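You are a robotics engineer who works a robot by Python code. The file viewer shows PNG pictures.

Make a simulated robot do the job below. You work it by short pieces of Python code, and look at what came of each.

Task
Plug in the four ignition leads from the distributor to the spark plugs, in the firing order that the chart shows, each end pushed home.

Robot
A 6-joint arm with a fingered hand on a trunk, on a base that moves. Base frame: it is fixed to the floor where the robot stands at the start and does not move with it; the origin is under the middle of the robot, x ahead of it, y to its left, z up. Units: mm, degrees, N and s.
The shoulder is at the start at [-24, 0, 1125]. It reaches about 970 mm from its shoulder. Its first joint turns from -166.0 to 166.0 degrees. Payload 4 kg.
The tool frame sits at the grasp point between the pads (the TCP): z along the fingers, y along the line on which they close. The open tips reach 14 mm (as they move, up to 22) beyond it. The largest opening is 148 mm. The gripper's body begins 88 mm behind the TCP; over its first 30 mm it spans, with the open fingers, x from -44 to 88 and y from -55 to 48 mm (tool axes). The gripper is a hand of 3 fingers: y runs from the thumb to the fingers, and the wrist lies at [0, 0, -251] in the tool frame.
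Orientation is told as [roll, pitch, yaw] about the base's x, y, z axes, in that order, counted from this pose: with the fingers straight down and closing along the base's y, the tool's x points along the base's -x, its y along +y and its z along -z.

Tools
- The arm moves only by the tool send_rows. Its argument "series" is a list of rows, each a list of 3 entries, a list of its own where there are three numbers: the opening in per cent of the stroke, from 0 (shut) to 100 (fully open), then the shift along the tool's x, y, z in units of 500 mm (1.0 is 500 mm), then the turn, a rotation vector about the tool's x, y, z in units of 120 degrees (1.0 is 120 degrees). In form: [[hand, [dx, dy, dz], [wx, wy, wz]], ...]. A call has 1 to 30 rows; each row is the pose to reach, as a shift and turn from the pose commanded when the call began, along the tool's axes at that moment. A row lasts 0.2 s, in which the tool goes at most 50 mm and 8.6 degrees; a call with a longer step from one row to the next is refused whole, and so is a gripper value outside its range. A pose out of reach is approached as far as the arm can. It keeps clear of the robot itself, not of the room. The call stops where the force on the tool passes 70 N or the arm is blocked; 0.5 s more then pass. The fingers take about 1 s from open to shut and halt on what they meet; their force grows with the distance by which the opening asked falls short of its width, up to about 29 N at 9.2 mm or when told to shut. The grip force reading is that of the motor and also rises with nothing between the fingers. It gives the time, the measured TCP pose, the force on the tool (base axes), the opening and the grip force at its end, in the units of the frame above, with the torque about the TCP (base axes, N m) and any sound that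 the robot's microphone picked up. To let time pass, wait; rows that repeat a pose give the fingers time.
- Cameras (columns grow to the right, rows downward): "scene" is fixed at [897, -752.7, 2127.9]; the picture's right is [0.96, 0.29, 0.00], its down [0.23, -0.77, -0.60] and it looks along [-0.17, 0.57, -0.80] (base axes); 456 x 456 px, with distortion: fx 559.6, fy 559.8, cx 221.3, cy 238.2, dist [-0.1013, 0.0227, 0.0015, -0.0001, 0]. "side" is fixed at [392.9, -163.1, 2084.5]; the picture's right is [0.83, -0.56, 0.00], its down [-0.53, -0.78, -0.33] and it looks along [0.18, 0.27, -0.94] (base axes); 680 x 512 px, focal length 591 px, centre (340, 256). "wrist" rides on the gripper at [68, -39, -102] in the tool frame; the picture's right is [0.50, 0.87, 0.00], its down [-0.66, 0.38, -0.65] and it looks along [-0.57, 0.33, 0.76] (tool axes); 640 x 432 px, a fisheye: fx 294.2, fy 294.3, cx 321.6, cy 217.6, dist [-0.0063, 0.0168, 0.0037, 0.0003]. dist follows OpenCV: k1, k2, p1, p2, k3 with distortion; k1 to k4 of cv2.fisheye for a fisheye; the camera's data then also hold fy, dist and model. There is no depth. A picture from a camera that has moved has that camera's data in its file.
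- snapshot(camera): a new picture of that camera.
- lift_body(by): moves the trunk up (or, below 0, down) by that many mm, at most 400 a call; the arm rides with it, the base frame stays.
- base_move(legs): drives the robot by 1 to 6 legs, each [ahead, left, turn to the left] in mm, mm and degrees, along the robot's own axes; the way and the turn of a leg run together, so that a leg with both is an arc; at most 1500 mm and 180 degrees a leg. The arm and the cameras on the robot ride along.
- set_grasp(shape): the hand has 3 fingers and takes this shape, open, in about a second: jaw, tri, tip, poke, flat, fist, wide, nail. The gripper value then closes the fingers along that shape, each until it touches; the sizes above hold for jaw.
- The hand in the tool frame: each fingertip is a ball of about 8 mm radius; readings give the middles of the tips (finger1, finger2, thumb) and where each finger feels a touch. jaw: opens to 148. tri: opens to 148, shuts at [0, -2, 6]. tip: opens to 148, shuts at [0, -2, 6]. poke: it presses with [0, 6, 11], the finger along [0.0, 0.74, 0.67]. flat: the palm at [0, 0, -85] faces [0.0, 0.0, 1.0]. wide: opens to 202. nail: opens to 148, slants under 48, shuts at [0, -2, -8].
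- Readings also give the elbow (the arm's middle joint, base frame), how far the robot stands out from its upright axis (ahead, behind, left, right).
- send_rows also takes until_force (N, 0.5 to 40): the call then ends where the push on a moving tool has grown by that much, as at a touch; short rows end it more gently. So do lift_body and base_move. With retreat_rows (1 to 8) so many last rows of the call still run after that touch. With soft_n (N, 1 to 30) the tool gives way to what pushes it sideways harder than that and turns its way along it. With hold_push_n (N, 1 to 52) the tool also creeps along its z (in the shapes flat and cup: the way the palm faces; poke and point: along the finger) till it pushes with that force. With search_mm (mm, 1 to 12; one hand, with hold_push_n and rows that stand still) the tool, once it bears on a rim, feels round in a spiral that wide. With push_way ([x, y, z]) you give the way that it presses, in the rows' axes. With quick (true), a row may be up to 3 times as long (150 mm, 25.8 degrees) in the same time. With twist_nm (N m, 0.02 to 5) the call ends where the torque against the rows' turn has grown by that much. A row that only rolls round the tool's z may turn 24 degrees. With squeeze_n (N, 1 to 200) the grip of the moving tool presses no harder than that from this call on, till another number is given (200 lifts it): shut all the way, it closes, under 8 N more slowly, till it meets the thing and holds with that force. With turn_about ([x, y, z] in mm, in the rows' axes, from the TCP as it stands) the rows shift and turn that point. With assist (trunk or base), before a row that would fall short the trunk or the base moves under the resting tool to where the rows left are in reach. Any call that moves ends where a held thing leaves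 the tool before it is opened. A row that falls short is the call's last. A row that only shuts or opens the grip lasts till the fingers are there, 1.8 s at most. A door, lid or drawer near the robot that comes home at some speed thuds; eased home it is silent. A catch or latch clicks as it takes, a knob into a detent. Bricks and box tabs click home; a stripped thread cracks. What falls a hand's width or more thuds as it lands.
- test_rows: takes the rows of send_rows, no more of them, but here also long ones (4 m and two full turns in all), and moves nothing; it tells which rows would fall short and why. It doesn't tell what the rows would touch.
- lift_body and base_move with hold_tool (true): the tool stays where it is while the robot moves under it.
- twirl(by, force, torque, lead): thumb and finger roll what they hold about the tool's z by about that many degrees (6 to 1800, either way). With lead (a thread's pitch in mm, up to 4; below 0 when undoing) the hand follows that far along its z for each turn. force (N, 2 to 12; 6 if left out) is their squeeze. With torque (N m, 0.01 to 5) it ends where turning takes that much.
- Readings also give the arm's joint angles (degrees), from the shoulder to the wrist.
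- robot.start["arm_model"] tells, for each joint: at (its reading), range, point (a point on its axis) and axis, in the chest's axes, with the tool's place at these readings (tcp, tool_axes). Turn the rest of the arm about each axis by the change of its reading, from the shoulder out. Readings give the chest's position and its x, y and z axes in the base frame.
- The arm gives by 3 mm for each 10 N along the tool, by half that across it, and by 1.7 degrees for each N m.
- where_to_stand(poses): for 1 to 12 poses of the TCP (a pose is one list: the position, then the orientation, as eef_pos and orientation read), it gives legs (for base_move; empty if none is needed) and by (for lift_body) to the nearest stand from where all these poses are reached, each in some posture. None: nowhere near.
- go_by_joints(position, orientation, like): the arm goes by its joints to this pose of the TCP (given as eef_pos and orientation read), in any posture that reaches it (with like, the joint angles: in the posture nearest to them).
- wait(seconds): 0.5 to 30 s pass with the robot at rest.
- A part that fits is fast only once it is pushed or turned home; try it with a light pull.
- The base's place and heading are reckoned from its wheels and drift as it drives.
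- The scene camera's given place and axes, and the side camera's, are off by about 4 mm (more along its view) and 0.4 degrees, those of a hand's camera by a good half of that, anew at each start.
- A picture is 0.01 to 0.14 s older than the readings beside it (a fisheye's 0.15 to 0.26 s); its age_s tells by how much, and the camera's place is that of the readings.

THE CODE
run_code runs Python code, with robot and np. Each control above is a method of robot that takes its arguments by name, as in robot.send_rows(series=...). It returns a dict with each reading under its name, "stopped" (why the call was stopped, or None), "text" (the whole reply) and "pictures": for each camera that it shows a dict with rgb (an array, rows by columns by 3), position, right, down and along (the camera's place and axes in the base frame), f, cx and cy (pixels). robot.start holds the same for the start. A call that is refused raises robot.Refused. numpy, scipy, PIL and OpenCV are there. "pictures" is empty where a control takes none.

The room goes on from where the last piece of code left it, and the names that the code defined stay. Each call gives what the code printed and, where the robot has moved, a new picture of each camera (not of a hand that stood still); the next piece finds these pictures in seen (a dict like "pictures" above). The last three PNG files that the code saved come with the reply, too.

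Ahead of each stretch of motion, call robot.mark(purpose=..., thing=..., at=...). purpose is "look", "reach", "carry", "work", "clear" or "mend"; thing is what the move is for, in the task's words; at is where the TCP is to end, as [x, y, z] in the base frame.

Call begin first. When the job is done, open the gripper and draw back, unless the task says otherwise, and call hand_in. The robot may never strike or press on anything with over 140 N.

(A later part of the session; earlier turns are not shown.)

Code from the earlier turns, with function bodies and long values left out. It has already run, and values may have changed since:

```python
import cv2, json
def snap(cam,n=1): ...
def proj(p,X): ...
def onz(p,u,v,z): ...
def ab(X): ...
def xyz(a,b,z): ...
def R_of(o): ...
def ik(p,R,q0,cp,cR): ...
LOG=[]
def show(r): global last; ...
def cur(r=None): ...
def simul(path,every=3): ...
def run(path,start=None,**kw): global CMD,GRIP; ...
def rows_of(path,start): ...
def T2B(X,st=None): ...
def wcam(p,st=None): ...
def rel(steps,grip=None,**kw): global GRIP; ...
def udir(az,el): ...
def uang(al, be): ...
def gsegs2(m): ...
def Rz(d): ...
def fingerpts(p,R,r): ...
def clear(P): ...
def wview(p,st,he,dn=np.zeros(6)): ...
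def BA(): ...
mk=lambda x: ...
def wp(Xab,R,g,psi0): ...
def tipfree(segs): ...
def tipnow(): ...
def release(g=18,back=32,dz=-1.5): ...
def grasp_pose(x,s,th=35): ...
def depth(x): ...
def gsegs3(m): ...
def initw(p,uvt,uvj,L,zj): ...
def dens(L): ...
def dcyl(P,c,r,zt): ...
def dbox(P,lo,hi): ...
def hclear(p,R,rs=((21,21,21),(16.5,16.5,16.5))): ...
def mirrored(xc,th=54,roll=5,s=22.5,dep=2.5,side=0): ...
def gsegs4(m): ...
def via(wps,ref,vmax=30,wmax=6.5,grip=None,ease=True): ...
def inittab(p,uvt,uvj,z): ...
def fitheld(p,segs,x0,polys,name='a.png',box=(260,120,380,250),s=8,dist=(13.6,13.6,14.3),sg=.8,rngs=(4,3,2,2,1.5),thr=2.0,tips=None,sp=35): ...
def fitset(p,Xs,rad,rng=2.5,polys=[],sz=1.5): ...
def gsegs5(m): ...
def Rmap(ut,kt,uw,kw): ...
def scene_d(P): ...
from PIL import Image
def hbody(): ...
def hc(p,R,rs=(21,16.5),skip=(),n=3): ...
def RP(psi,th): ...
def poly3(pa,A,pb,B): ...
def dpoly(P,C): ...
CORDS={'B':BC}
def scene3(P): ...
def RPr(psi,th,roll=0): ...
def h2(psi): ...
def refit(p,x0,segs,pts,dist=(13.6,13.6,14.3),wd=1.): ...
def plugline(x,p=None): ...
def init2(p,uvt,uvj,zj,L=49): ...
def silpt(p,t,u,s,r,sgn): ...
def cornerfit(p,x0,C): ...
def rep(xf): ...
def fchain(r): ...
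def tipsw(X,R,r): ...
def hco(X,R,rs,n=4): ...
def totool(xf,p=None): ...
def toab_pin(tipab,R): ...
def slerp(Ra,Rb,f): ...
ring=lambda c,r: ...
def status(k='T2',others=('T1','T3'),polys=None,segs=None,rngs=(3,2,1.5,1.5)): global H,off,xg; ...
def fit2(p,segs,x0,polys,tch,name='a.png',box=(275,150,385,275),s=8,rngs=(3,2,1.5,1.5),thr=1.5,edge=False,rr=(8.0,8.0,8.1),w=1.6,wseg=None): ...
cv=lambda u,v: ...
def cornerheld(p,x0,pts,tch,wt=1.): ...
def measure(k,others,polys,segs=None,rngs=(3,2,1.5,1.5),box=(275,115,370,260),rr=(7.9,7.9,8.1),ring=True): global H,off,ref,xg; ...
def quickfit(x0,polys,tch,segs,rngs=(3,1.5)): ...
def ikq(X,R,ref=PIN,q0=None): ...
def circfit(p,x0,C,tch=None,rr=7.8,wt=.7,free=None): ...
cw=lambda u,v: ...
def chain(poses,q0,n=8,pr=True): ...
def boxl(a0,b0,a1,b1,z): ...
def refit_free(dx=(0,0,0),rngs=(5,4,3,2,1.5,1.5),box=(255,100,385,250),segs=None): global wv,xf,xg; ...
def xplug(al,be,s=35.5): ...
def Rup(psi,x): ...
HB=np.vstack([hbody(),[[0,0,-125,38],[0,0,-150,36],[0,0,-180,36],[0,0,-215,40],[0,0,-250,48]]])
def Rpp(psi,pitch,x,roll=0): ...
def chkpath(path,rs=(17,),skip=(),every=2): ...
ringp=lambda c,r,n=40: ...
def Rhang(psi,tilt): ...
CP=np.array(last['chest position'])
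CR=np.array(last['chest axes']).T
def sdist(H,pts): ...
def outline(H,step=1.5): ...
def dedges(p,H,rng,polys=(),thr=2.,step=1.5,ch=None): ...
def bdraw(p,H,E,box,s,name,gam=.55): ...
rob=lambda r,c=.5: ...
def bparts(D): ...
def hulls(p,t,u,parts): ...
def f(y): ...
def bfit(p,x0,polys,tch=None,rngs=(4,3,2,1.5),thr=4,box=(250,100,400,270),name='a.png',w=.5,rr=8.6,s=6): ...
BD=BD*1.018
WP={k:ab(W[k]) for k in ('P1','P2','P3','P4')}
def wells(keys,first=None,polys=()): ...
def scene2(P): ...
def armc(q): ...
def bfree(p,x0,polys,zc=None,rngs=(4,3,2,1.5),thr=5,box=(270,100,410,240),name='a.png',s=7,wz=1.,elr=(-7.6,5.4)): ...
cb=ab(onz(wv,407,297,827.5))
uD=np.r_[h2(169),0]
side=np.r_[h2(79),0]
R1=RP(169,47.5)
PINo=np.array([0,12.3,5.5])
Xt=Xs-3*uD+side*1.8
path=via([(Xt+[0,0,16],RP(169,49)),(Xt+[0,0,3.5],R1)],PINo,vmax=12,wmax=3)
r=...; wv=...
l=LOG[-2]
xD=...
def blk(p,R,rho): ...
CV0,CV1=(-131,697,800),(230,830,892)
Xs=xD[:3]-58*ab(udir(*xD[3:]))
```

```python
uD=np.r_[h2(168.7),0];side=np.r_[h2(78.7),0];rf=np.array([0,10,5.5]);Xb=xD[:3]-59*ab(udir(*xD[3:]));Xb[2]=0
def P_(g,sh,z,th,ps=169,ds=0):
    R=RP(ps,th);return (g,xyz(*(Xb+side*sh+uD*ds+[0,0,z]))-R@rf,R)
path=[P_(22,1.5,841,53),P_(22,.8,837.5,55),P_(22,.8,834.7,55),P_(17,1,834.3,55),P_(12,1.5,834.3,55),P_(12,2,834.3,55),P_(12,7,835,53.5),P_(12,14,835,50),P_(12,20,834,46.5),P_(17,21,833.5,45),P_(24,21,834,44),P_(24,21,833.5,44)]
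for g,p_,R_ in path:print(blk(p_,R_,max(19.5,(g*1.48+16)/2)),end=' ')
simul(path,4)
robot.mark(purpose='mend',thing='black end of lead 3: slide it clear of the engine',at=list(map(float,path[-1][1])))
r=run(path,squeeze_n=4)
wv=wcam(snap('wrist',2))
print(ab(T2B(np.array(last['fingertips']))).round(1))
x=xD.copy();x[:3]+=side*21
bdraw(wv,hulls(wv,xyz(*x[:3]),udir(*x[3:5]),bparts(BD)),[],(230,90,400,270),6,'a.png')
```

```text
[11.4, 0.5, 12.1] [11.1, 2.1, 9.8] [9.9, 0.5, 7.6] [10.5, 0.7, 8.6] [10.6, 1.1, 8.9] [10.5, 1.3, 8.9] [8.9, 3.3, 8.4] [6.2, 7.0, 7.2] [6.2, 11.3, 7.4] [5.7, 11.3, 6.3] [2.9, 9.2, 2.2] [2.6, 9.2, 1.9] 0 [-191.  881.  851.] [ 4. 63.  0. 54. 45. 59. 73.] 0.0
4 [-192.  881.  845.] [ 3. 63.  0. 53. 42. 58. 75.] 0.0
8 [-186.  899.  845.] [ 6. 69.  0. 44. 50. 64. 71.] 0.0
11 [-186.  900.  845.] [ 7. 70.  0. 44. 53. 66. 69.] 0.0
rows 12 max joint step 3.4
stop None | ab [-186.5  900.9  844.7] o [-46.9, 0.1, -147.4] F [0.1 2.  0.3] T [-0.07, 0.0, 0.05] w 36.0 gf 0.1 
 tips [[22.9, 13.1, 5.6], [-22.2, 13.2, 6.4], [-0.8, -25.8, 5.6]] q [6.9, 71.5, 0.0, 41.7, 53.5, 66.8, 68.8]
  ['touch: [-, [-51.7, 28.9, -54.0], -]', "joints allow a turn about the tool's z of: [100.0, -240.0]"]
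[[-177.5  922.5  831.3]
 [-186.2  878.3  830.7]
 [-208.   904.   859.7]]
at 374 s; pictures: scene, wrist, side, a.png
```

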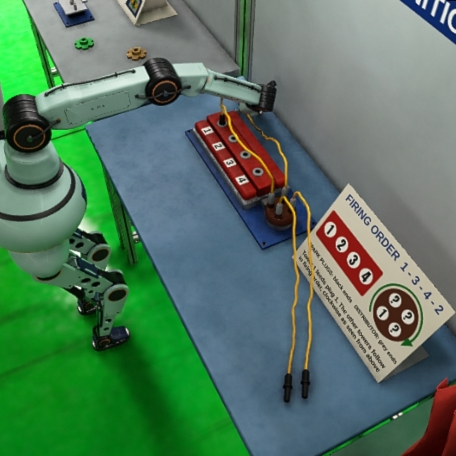

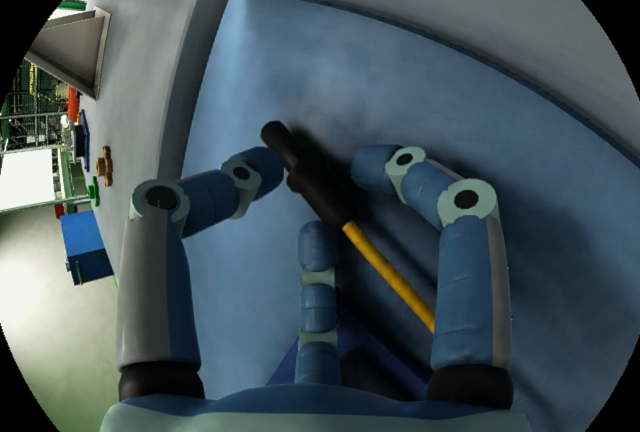

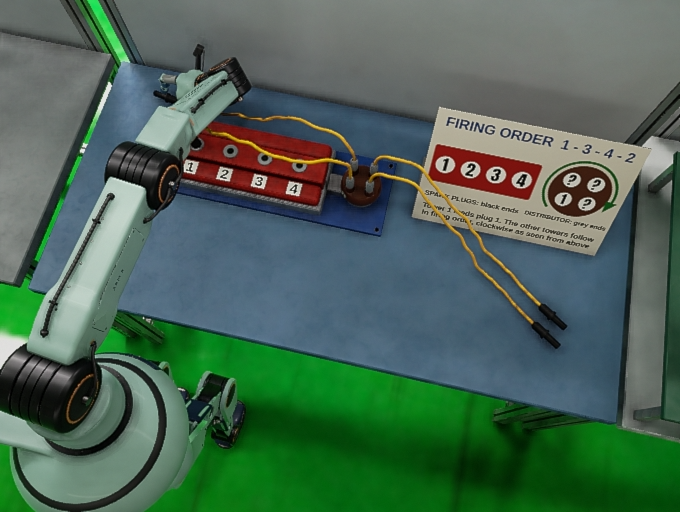

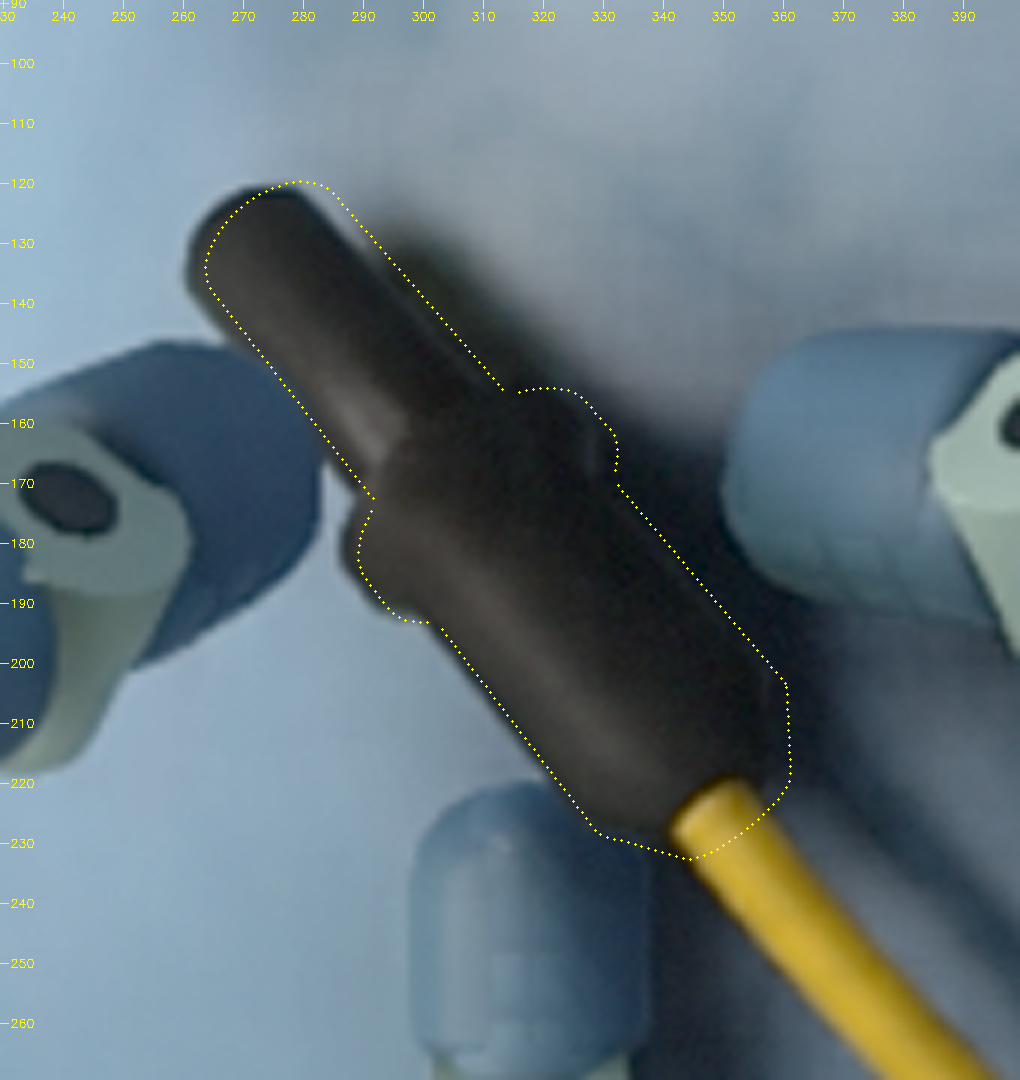

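```python
x[:3]+=[0,-1,0]
xD=bfree(wv,x,[[(235,148),(270,145),(286,163),(288,185),(255,205)],[(338,226),(350,216),(372,215),(372,245),(345,240)],[(284,122),(345,150),(380,200),(365,222),(335,185),(296,148)]],zc=830.5,box=(230,90,400,270),s=6)
xg=totool(xD);print(xg);depth(xg)
print(ab(T2B(np.array([-51.7,28.9,-54.0]))))
Image.fromarray(cv2.resize(seen['scene']['rgb'][50:220,170:320],None,fx=6,fy=6,interpolation=cv2.INTER_CUBIC)).save('b.png')
```

```text
tip [-243.   909.9  830.7  169.3   -0.2] collar [-207.6  903.2  830.9] s58 [-186.   899.1  830.9] res 0.11 95
[ -1.5 -28.9  51.3  42.9   0.2]
f1 s 62.0 above axis 0.4 side 24.6
f2 s 61.6 above axis -0.2 side -20.5
th s 35.6 above axis 28.9 side 0.8
[[-137.7  839.2  860.4]]
at 374 s; pictures: a.png, b.png
```

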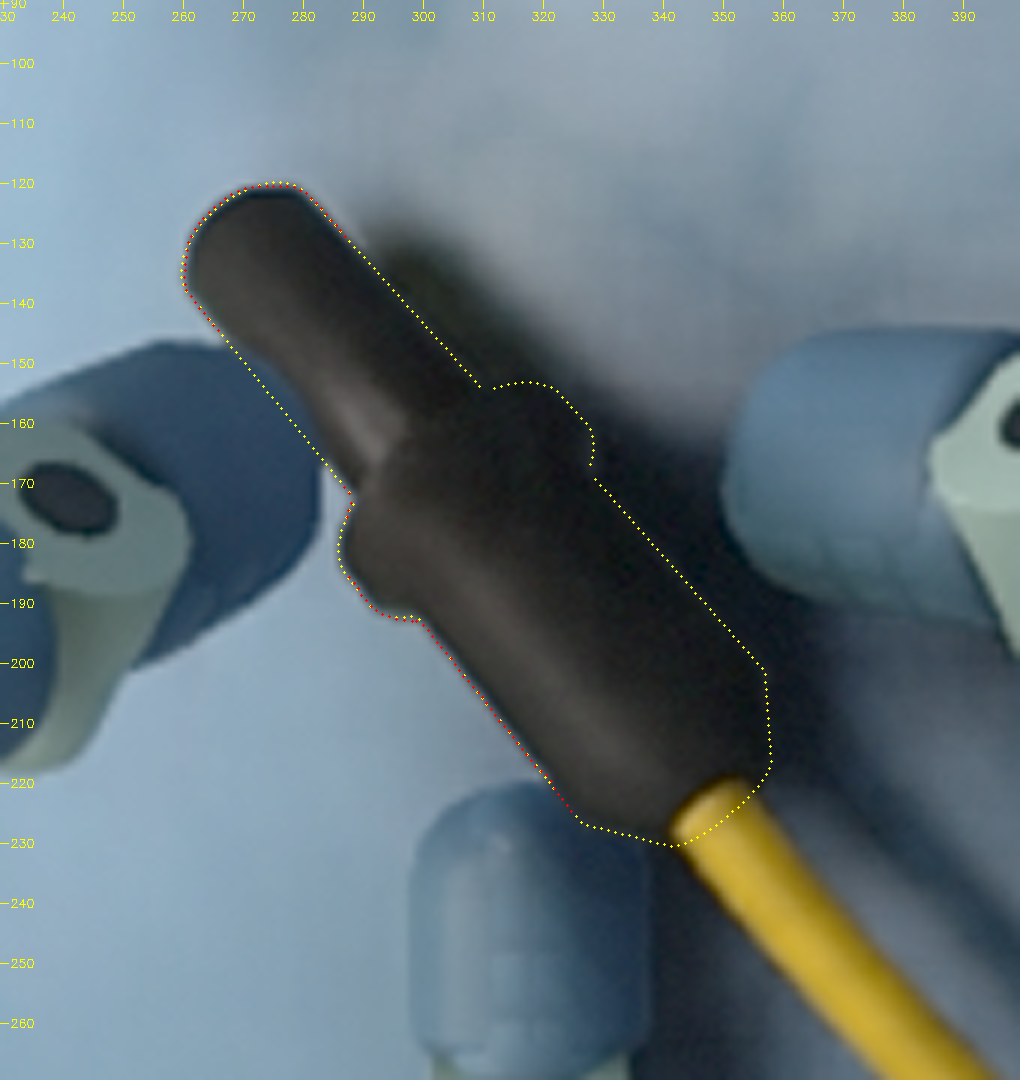

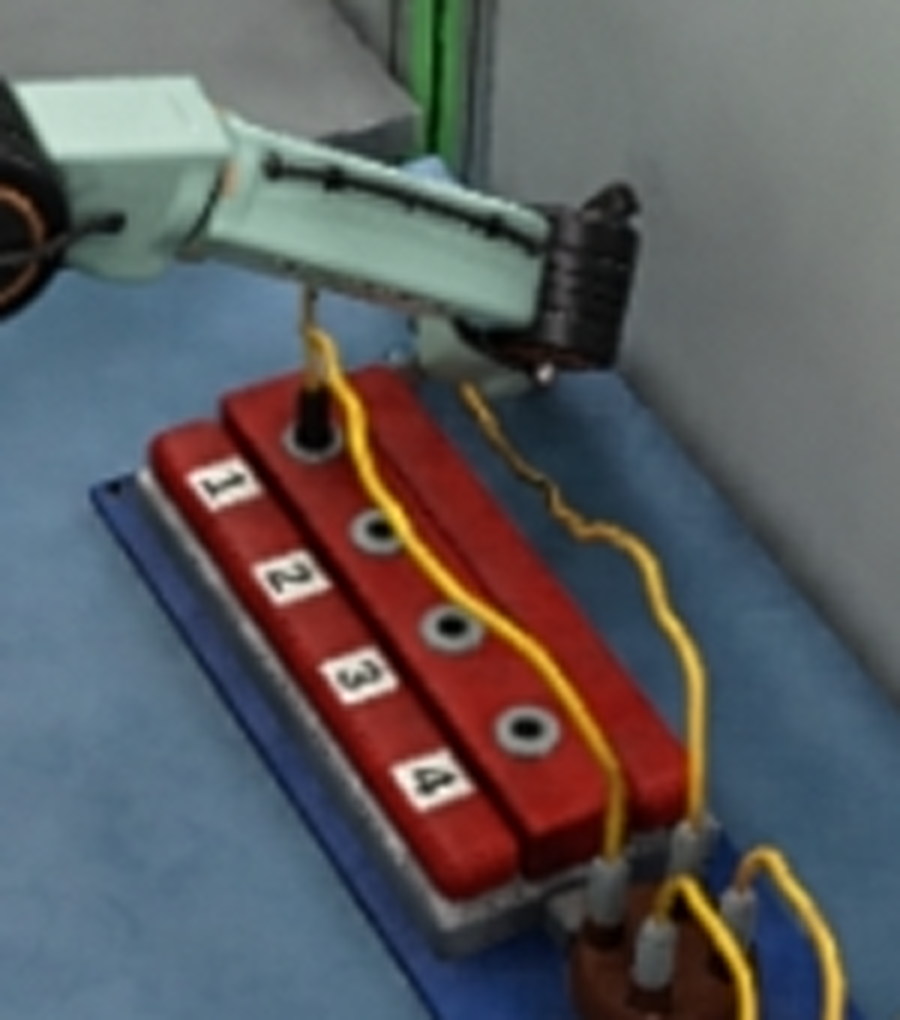

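```python
up=np.array([0,0,1.])
robot.mark(purpose='reach',thing='black end of lead 3',at=list(map(float,cur()[0]+xyz(*(side*2.5-5.7*up)))))
r=rel([side*a+up*b+uD*.4 for a,b in ((1,-2.2),(2,-3.8),(2.5,-5),(2.5,-5.7),(2.5,-5.7),(2.5,-5.7))],grip=[21.5,18.5,16,12,5,5],squeeze_n=9)
wv=wcam(snap('wrist',2))
print(ab(T2B(np.array(last['fingertips']))).round(1))
x=xD.copy();x[:3]+=side*4
bdraw(wv,hulls(wv,xyz(*x[:3]),udir(*x[3:5]),bparts(BD)),[],(230,90,400,270),6,'a.png',gam=.45)
```

```text
stop None | ab [-183.8  902.1  838.6] o [-47.1, 0.1, -147.4] F [ 1.2 -1.   1.7] T [0.01, 0.02, 0.0] w 26.5 gf 7.9 
 tips [[15.0, 5.8, 2.5], [-14.7, 6.8, 4.2], [0.3, -15.2, 3.1]] q [7.0, 72.9, 0.0, 39.6, 53.4, 67.2, 69.4]
  ['mean force: [-0.08, -0.89, 2.07]', 'touch: [[9.2, 5.8, 3.3], [-9.1, 5.4, 4.4], [-1.4, -11.7, 8.4]]', "joints allow a turn about the tool's z of: [100.0, -240.0]"]
[[-179.   916.5  832.7]
 [-185.   887.4  830.7]
 [-196.2  904.7  847.6]]
at 375 s; pictures: scene, wrist, side, a.png
```

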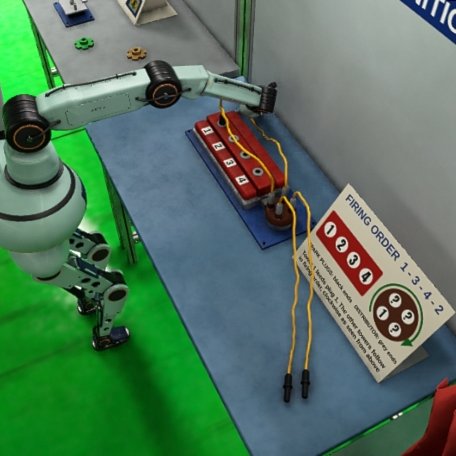

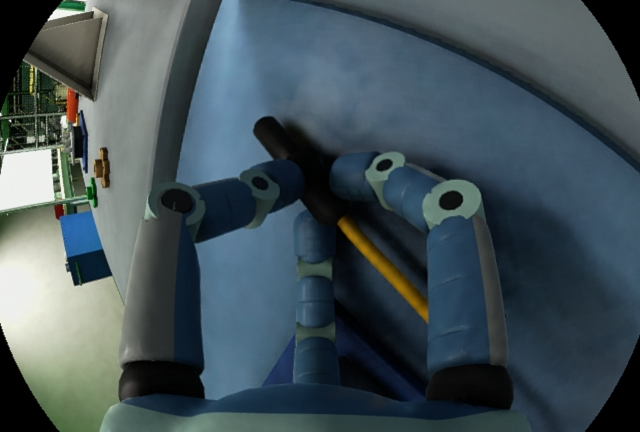

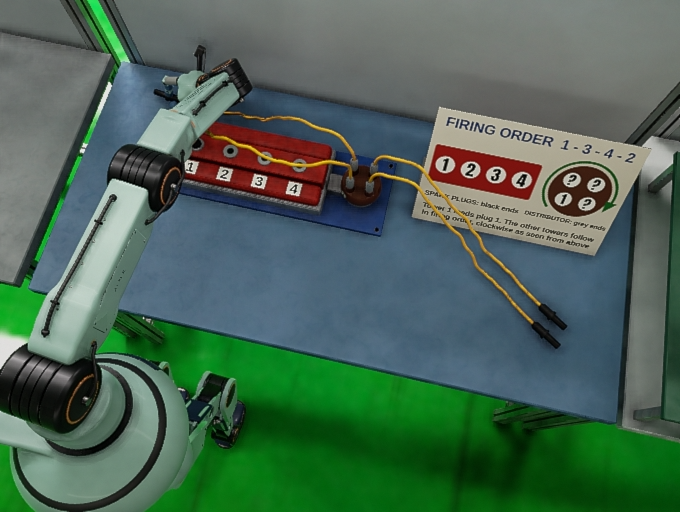

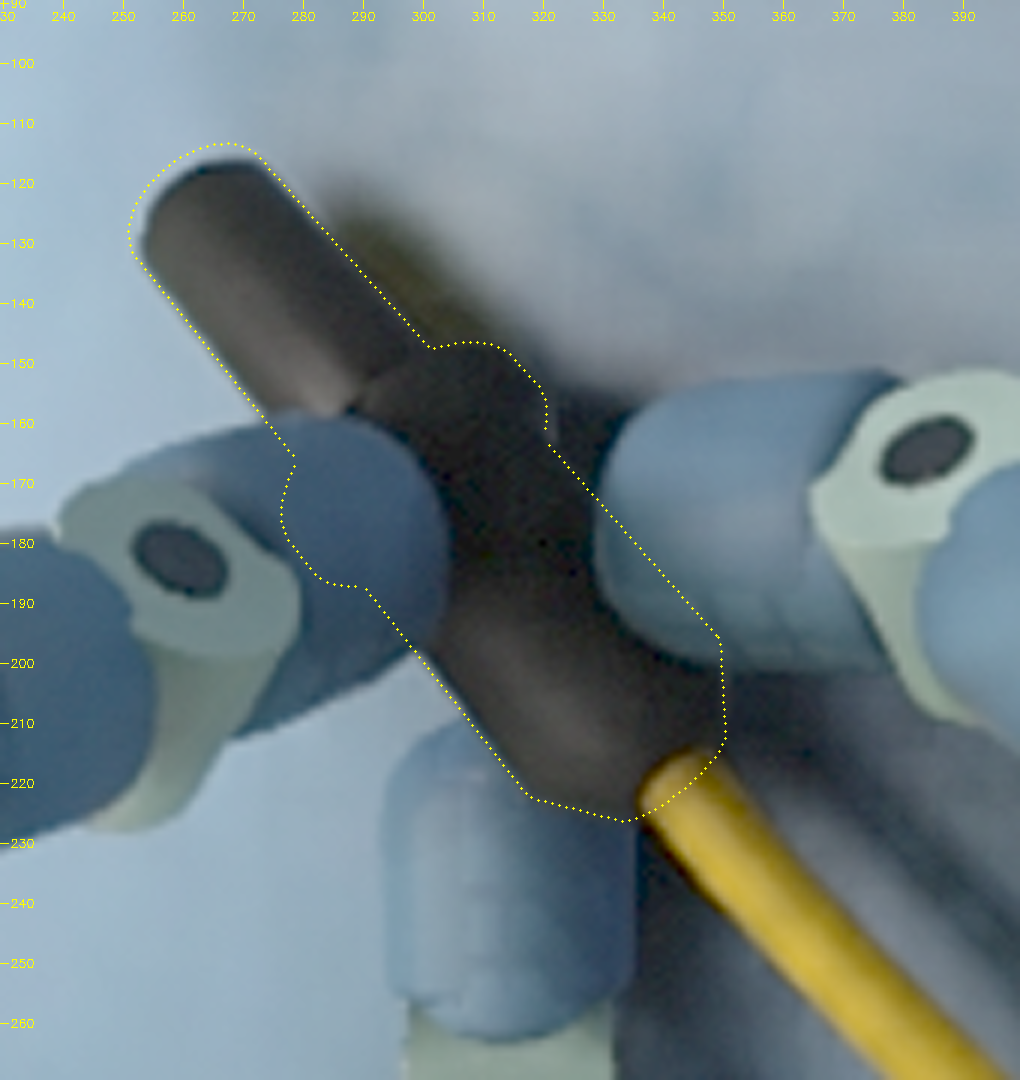

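```python
MTH=[(235,160),(282,155),(298,162),(306,175),(306,190),(298,201),(262,216),(235,216)]
MF1=[(326,178),(330,162),(342,153),(390,148),(390,205),(346,203),(331,195)]
mm=[MTH,MF1,[(333,222),(344,211),(356,203),(362,235),(338,238)],[(282,122),(325,150),(326,170),(318,168),(314,152),(298,150)]]
xg=bfit(wv,totool(x)+[0,1,-1,0,0],mm,last['touch'],rngs=(3,2,1.5),box=(230,90,400,270),w=.3,thr=3);depth(xg);plugline(xg)
print(ab(T2B(np.array(last['touch'],float))).round(1))
```

```text
tool [ -0.1 -33.4  49.4  40.9  -1.3] res 0.14 104 (array([ 8. , 10.3, 10.7]), array([60.7, 59.2, 45.1]))
table tip [-241.7  912.7  829.4] tilt a,b deg [-56.5   9.2]
f1 s 61.4 above axis 1.1 side 13.8
f2 s 60.1 above axis -0.8 side -15.9
th s 46.9 above axis 16.5 side -0.6
heading 170.8 pitch -2.0
13 [-228.9  910.6  829.9]
20 [-222.   909.5  830.1]
25 [-217.1  908.7  830.3]
30 [-212.1  907.9  830.5]
36 [-206.2  907.   830.7]
43 [-199.3  905.8  831. ]
[[-179.   916.5  832.7]
 [-185.   887.4  830.7]
 [-196.2  904.7  847.6]]
[[-180.6  910.9  832.1]
 [-185.   893.1  831.6]
 [-197.9  903.3  841.5]]
at 375 s; pictures: a.png
```

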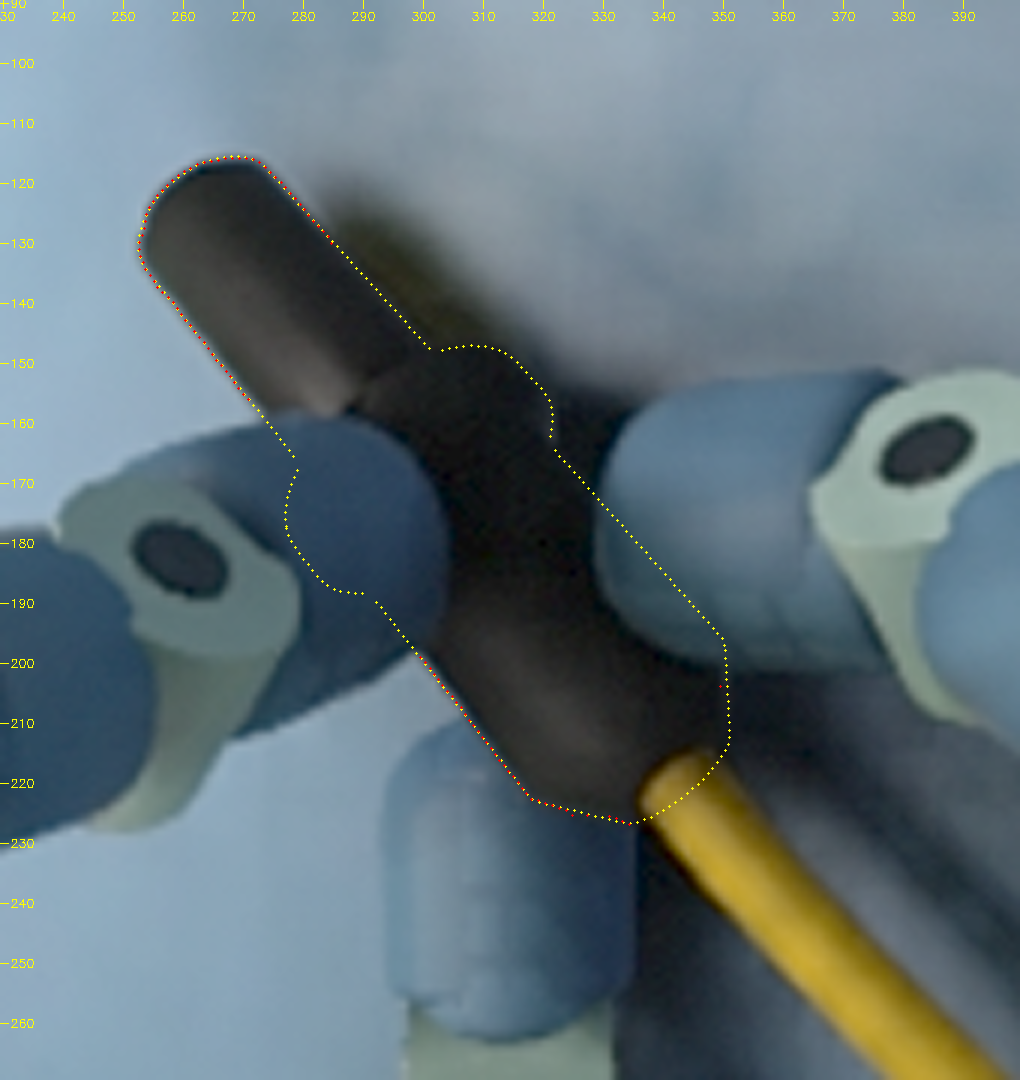

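```python
def blk(p,R,rho):
    Qq=np.vstack([fchain((rho,)*3),HB]);P=ab(p+Qq[:,:3]@R.T)
    return [round(float((d-Qq[:,3]).min()),1) for d in (dbox(P,(-139,688,800),(240,839,860)),dbox(P,(-131.5,693,800),(230,833,892)),dbox(P,(-167,669,700),(380,858,827.5)))]
p0,Rc=cur();rf=np.array([0,6.3,3.4]);X0=ab(p0+Rc@rf);print(X0,blk(p0,Rc,17))
for th in (33,36):
    for ps in (166,169,172):
        for sh in (4,8,12):
            R=RP(ps,th);pg=xyz(*(X0+side*sh+uD*3+[0,0,-3.5]))-R@rf;q,e=ik(pg,R,np.array(last['joint angles']),CP,CR)
            print(th,ps,sh,blk(pg,R,21),q.round(),round(e,1),armc(q))
```

```text
[-182.   901.8  831.7] [3.6, 10.9, 5.4]
33 166 4 [3.7, 4.5, -4.4] [ 9. 75.  0. 41. 65. 68. 62.] 0.0 ('cordA', -42)
33 166 8 [7.3, 8.3, -4.1] [ 9. 76.  0. 39. 65. 69. 64.] 0.0 ('cordA', -41)
33 166 12 [11.1, 12.1, -3.4] [ 9. 78.  0. 36. 64. 70. 65.] 0.0 ('cordA', -38)
33 169 4 [5.4, 8.7, -4.4] [ 9. 79.  0. 34. 63. 72. 65.] 0.0 ('cordA', -35)
33 169 8 [9.3, 12.5, -3.5] [ 9. 80.  0. 30. 62. 73. 67.] 0.0 ('cordA', -30)
33 169 12 [13.1, 16.4, -2.9] [ 9. 82.  0. 26. 62. 74. 69.] 0.0 ('cordA', -24)
33 172 4 [7.2, 13.1, -4.3] [ 9. 85.  0. 21. 60. 78. 70.] 0.0 ('cordA', -18)
33 172 8 [10.6, 17.0, -3.5] [ 9. 89.  0. 12. 60. 80. 74.] 1.0 ('cordA', -6)
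33 172 12 [14.2, 20.8, -2.0] [ 9. 89.  0. 12. 60. 80. 74.] 3.4 ('cordA', -7)
36 166 4 [4.1, 6.2, -2.8] [ 8. 74.  0. 42. 63. 67. 64.] 0.0 ('cordA', -42)
36 166 8 [7.6, 10.0, -2.1] [ 8. 75.  0. 40. 62. 67. 65.] 0.0 ('cordA', -45)
36 166 12 [11.4, 13.8, -1.1] [ 8. 76.  0. 37. 62. 68. 67.] 0.0 ('cordA', -47)
36 169 4 [5.6, 11.0, -2.3] [ 8. 77.  0. 35. 60. 71. 66.] 0.0 ('cordA', -46)
36 169 8 [9.4, 14.6, -1.5] [ 8. 79.  0. 32. 60. 72. 68.] 0.0 ('cordA', -42)
36 169 12 [13.3, 18.3, -0.7] [ 8. 81.  0. 28. 59. 73. 70.] 0.0 ('cordA', -37)
36 172 4 [7.3, 14.7, -2.2] [ 8. 82.  0. 25. 58. 76. 70.] 0.0 ('cordA', -32)
36 172 8 [10.8, 18.4, -1.1] [ 8. 86.  0. 17. 57. 78. 74.] 0.0 ('cordA', -22)
36 172 12 [14.4, 22.1, 0.1] [ 8. 88.  0. 12. 57. 79. 76.] 2.1 ('cordA', -17)
at 375 s; pictures: none, as the robot has not moved
```

```python
R1=RP(168,37)
def P2_(g,sh,ds,dz,f):
    R=slerp(Rc,R1,f);return (g,xyz(*(X0+side*sh+uD*ds+[0,0,dz]))-R@rf,R)
path=[P2_(5,3,0,.5,.2),P2_(5,7,0,.5,.6),P2_(5,9,0,.3,1),P2_(23,9,0,.3,1),P2_(23,9,2,.3,1),P2_(23,9,3.3,0,1)]
robot.mark(purpose='mend',thing='black end of lead 3: grip it lower',at=list(map(float,path[-1][1])))
r=run(path,squeeze_n=6)
r=rel([[0,0,-z] for z in (1.5,3,4.5,6)],until_force=2.5)
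wv=wcam(snap('wrist',2))
x=xD.copy();x[:3]=np.array([-241.7,912.7,830.3])+side*9;x[3]=169.5
xD=bfree(wv,x,[[(235,150),(275,150),(294,165),(296,190),(255,212)],[(330,222),(345,210),(372,205),(372,245),(335,240)],[(284,122),(345,150),(380,200),(365,222),(335,185),(296,148)]],zc=830.5,box=(230,90,400,270),s=6,rngs=(6,4,3,2,1.5))
xg=totool(xD);print(xg);depth(xg);print(ab(T2B(np.array(last['fingertips']))).round(1))
```

```text
stop None | ab [-186.5  911.9  838.8] o [-52.7, 0.1, -149.0] F [1.3 0.5 3.1] T [-0.01, 0.02, -0.05] w 33.6 gf 0.0 
 tips [[18.5, 8.3, 6.0], [-20.5, 10.5, 4.5], [0.6, -21.9, 5.4]] q [8.1, 76.4, 0.0, 35.4, 59.1, 69.4, 68.2]
  ['touch: [[22.0, 16.6, 8.6], [-22.1, 16.8, 10.4], -]', "joints allow a turn about the tool's z of: [100.0, -240.0]"]
stop stopped in row 3: the force on the tool changed by as much as was asked; the commanded pose now lies on the row's line, as far along as the tool got | ab [-184.5  911.8  839.8] o [-52.7, 0.1, -149.0] F [ 0.  -0.7  3. ] T [-0.01, 0.02, -0.02] w 32.4 gf 0.2 
 tips [[19.6, 11.1, 5.3], [-19.7, 10.9, 5.0], [0.6, -21.9, 5.4]] q [8.1, 76.3, 0.0, 35.6, 59.1, 69.5, 68.2]
  ['touch: [[23.1, 17.9, 10.2], [-22.6, 17.7, 10.8], -]', "joints allow a turn about the tool's z of: [100.0, -240.0]", "stopped in row 3: the force on the tool changed by as much as was asked; the commanded pose now lies on the row's line, as far along as the tool got"]
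tip [-241.6  924.   829.1  167.7   -2.5] collar [-206.5  916.3  830.6] s58 [-185.   911.6  831.6] res 0.08 86
[ -0.1 -26.8  53.   34.8   0.2]
f1 s 60.7 above axis -3.9 side 19.9
f2 s 61.0 above axis -3.6 side -19.4
th s 41.9 above axis 23.1 side 0.8
[[-177.9  930.4  827.8]
 [-186.   892.   828.1]
 [-201.5  916.   853.9]]
at 378 s; pictures: scene, wrist, side, a.png
```

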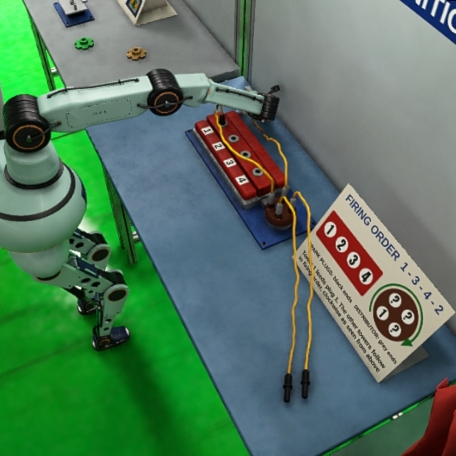

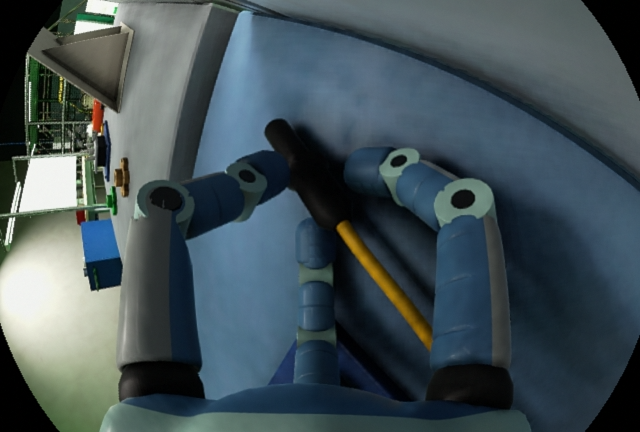

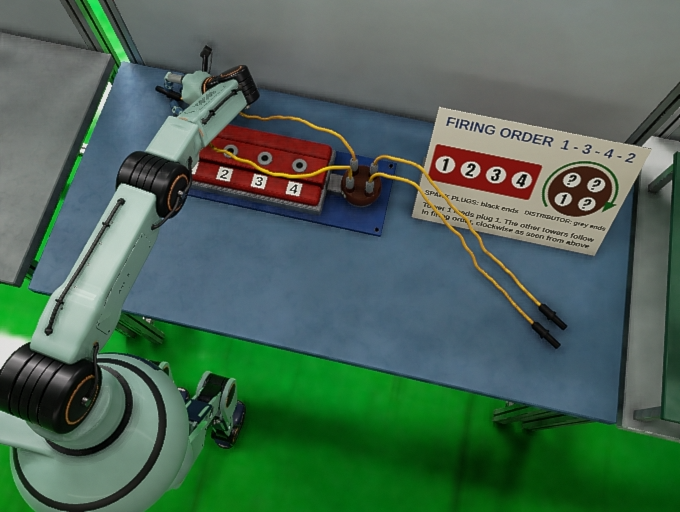

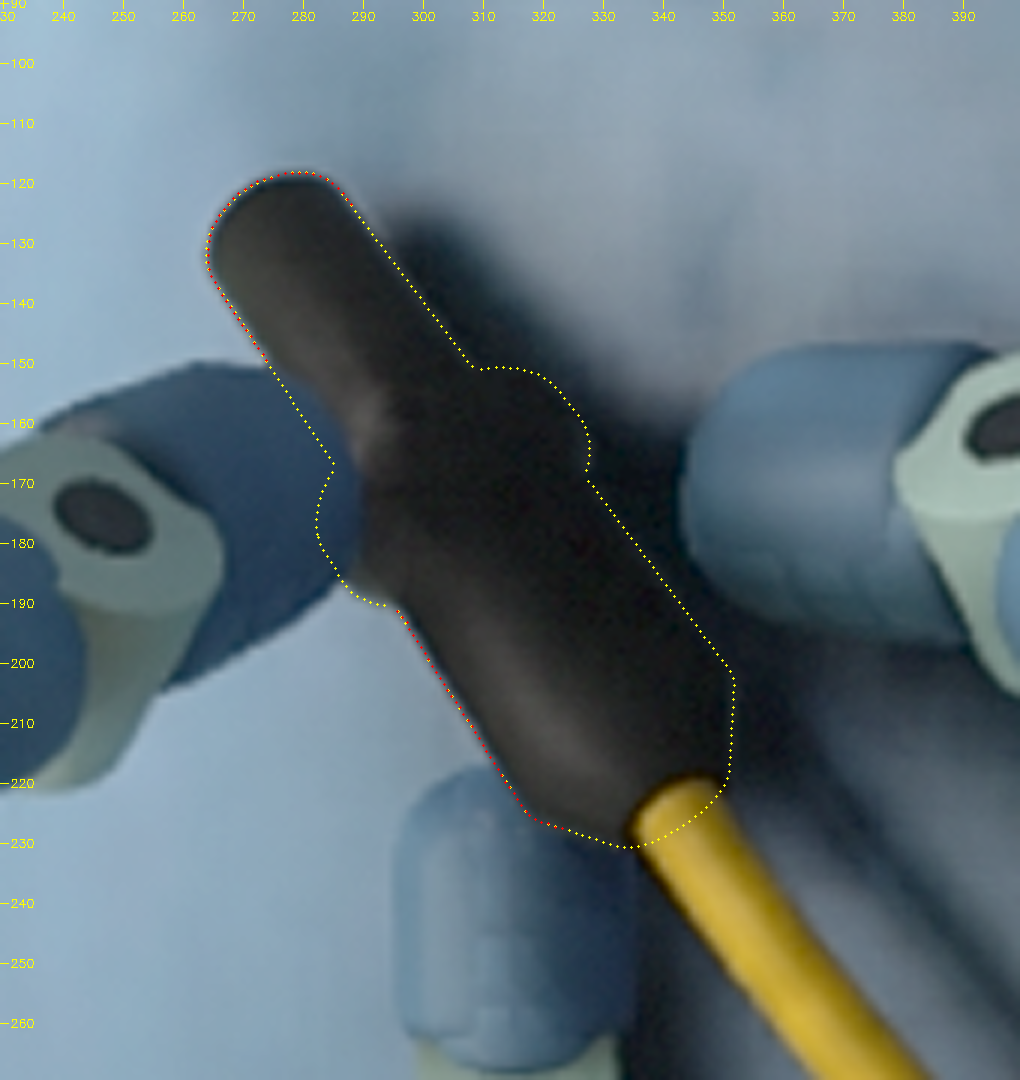

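```python
robot.mark(purpose='reach',thing='black end of lead 3',at=list(map(float,cur()[0]+xyz(*(uD*2-1.8*up)))))
r=rel([uD*a+up*b for a,b in ((1.2,-.5),(2,-1.2),(2,-1.8),(2,-1.8),(2,-1.8))],grip=[19.5,16.5,13,5,5],squeeze_n=9)
wv=wcam(snap('wrist',2))
mm=[MTH,MF1,[(328,224),(340,213),(356,208),(360,240),(333,242)],[(290,122),(330,150),(332,172),(322,170),(318,154),(303,152)]]
xg=bfit(wv,totool(xD),mm,last['touch'],rngs=(5,3,2,1.5),box=(230,90,400,270),w=.3,thr=3);depth(xg);plugline(xg)
```

```text
stop None | ab [-187.6  912.   838. ] o [-52.7, 0.0, -149.0] F [-0.2 -0.1  1.6] T [0.02, 0.03, -0.01] w 26.7 gf 9.1 
 tips [[14.6, 7.5, 3.5], [-15.1, 6.8, 3.7], [-0.5, -16.4, 5.0]] q [7.9, 76.6, 0.0, 35.2, 59.1, 69.3, 68.4]
  ['mean force: [-0.06, -0.73, 0.79]', 'touch: [[8.8, 7.2, 4.1], [-8.7, 6.8, 4.3], [-0.5, -11.0, 8.0]]', "joints allow a turn about the tool's z of: [100.0, -240.0]"]
tool [  0.2 -26.5  52.4  32.7   0. ] res 0.12 100 (array([ 8.9,  9.1, 10.9]), array([58.8, 58.5, 45.7]))
table tip [-244.   924.3  827.3] tilt a,b deg [-55.8  12. ]
f1 s 59.5 above axis -2.2 side 14.4
f2 s 59.0 above axis -1.8 side -15.3
th s 45.3 above axis 17.1 side -0.7
heading 167.9 pitch -4.6
13 [-231.3  921.5  828.4]
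20 [-224.5  920.1  829. ]
25 [-219.7  919.   829.4]
30 [-214.8  918.   829.8]
36 [-208.9  916.7  830.2]
43 [-202.1  915.3  830.8]
[[-182.8  925.9  829.9]
 [-189.6  897.   830.3]
 [-201.3  914.4  848. ]]
at 380 s; pictures: scene, wrist, side, a.png
```

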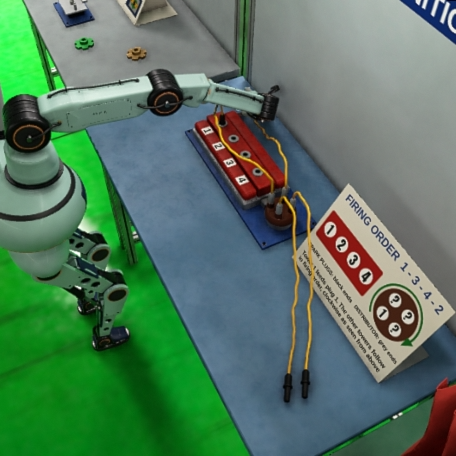

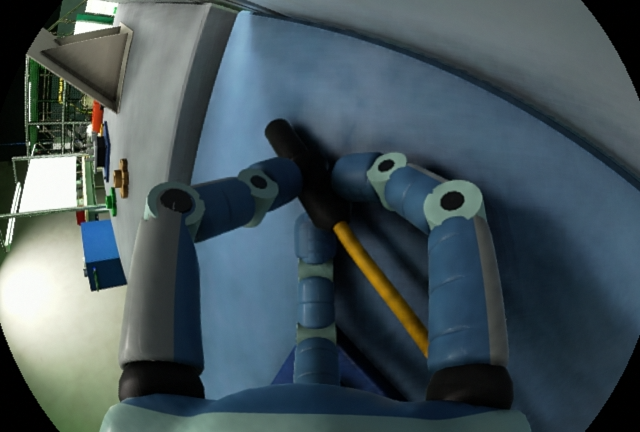

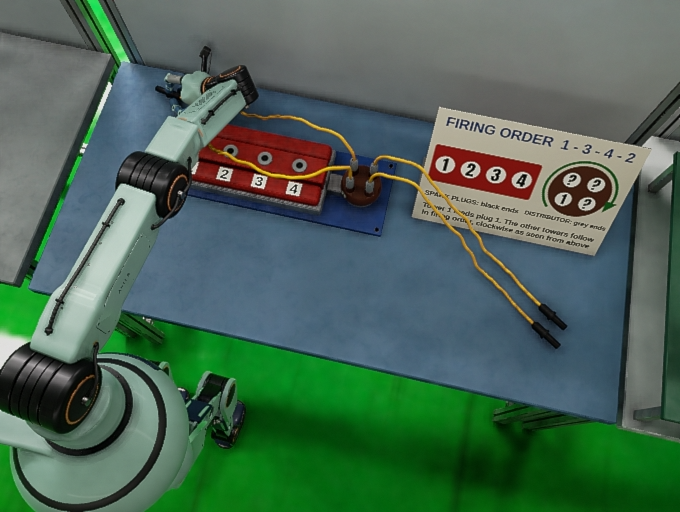

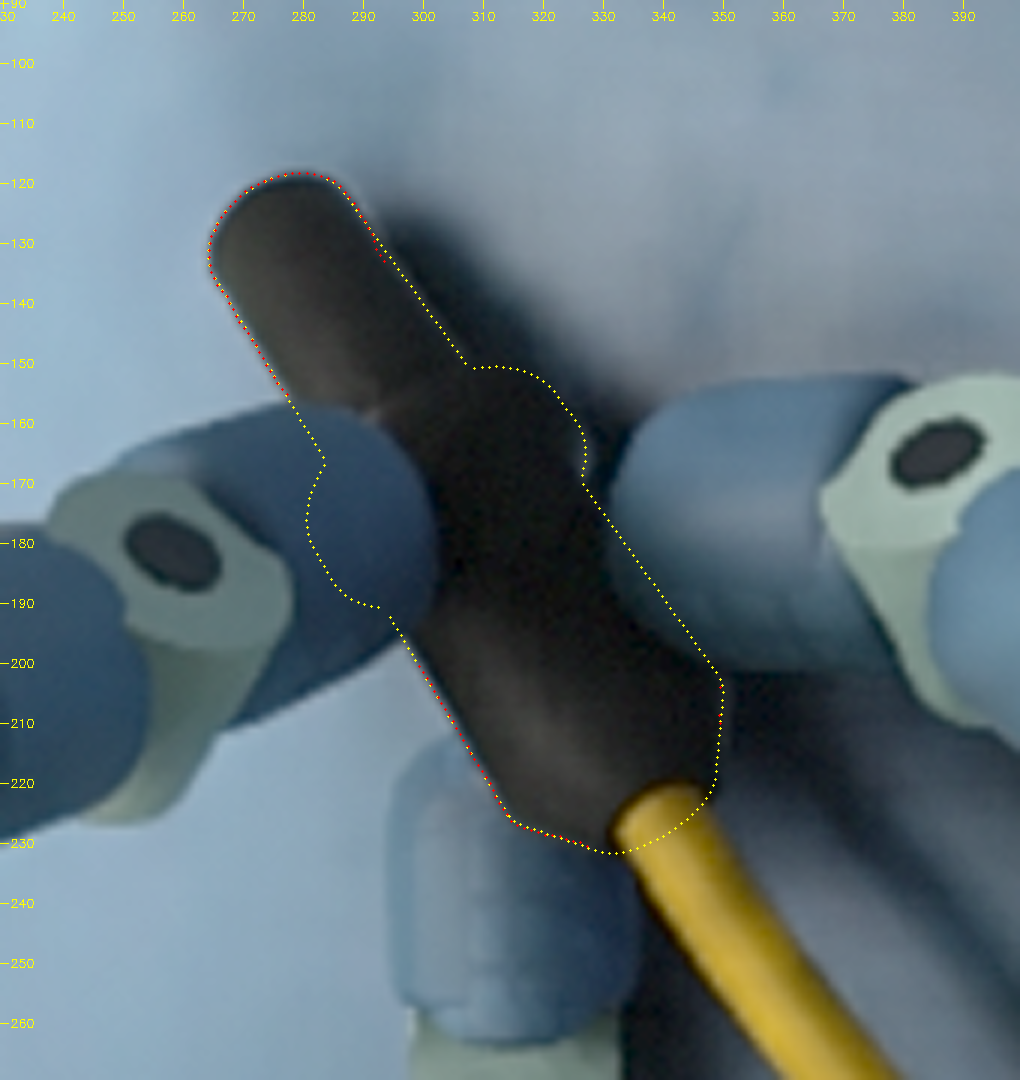

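```python
PC=xg[:3]-58*uang(*xg[3:5]);p0,Rc=cur();X0=ab(p0+Rc@PC);R1=Rpp(160,90,xg);OFFW=np.array([.8,-.3,0])
wps=[(X0+[0,1,28],Rpp(168,8,xg)),((-168,897,930),Rpp(167,26,xg)),((-75,865,982),Rpp(165,56,xg)),((35,812,990),Rpp(162,82,xg)),(WP['P3']+OFFW+[-2,3,58+22],R1),(WP['P3']+OFFW+[0,0,58+10],R1)]
path=via(wps,PC,vmax=32,wmax=6.5)
cD=CORDS.pop('D')
chkpath(path,every=2)
print([round(float(min(scene2(ab(p_+R_@xg[:3])[None])[k][0] for k in('table','cover','ridge','bootP1'))-7)) for g,p_,R_ in path])
txt=robot.test_rows(series=rows_of(path[:30],cur()))['text'];print(txt[:100])
```

```text
0 [-188.  913.  850.] [ 8. 74.  0. 38. 58. 69. 69.] 0.0 [('wall', 10.5), ('table', 12.3)]
2 [-182.  907.  906.] [ 5. 63.  0. 45. 45. 66. 78.] 0.0 [('wall', 12.6), ('cover', 37.4)]
4 [-163.  894.  945.] [ 3. 56.  0. 48. 30. 66. 89.] 0.0 [('wall', 21.0), ('cover', 62.3)]
6 [-128.  882.  971.] [ 2. 53.  0. 46. 16. 71. 98.] 0.0 [('wall', 27.2), ('cordA', 73.2)]
8 [-83. 867. 985.] [  1.  51.   0.  46.   2.  75. 104.] 0.0 [('wall', 35.9), ('cordA', 56.4)]
10 [-32. 846. 990.] [  1.  50.   0.  48. -10.  77. 108.] 0.0 [('cordA', 45.0), ('wall', 50.1)]
12 [ 22. 818. 991.] [  2.  48.   0.  55. -22.  78. 113.] 0.0 [('cordA', 41.2), ('wall', 71.4)]
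14 [ 69. 780. 988.] [  4.  44.   0.  66. -29.  74. 117.] 0.0 [('cordA', 21.0), ('ridge', 67.1)]
16 [ 84. 763. 971.] [  4.  44.   0.  70. -32.  72. 121.] 0.0 [('cordA', 11.9), ('ridge', 49.6)]
rows 17 max joint step 7.5
[12, 36, 57, 74, 85, 93, 78, 66, 59, 51, 43, 37, 34, 28, 24, 18, 7]
every row is in reach
fingertips at the last pose, as now bent (base frame): [[632.0, 460.0, 970.0],
at 380 s; pictures: scene, wrist, side
```

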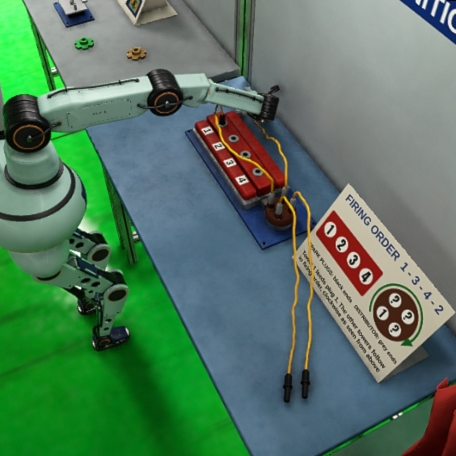

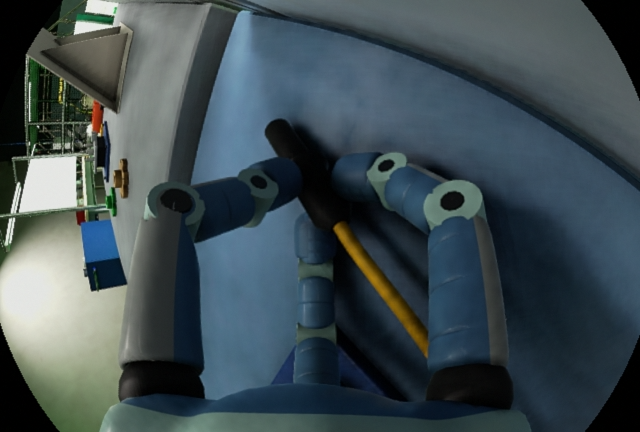

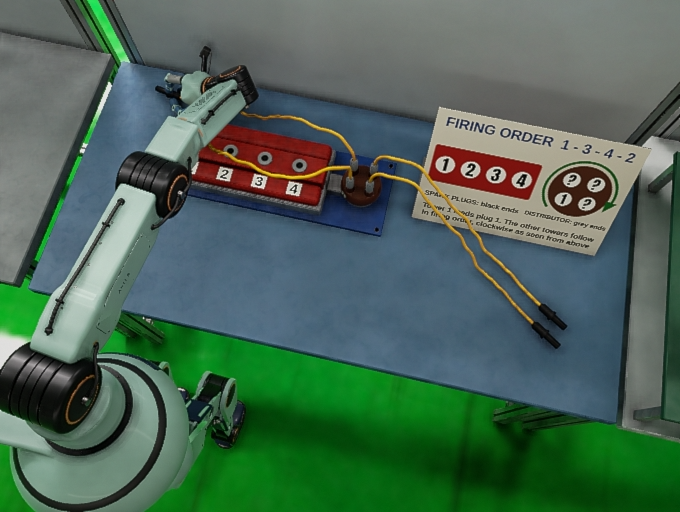

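```python
wps[0]=(X0+[0,-2,28],Rpp(168,8,xg));wps[1]=((-168,892,930),Rpp(167,26,xg))
path=via(wps,PC,vmax=32,wmax=6.5)
robot.mark(purpose='carry',thing='black end of lead 3 to spark plug 3',at=list(map(float,path[-1][1])))
r=run(path)
wv=wcam(snap('wrist',2))
bdraw(wv,hulls(wv,T2B(xg[:3])[0],cur()[1]@uang(*xg[3:5]),bparts(BD)),[],(235,80,395,260),6,'a.png')
```

```text
stop None | ab [ 84.8 765.6 970. ] o [32.4, -0.2, -156.7] F [-0.5 -0.7 -1. ] T [-0.02, 0.01, 0.03] w 26.6 gf 9.4 
 tips [[14.6, 7.5, 3.5], [-15.1, 6.8, 3.7], [-0.1, -16.0, 3.1]] q [4.4, 44.1, 0.0, 69.5, -32.1, 72.0, 120.1]
  ['touch: [[9.0, 7.3, 4.6], [-9.4, 7.2, 3.8], [0.1, -10.1, 7.1]]', "joints allow a turn about the tool's z of: [50.0, -290.0]"]
at 384 s; pictures: scene, wrist, side, a.png
```

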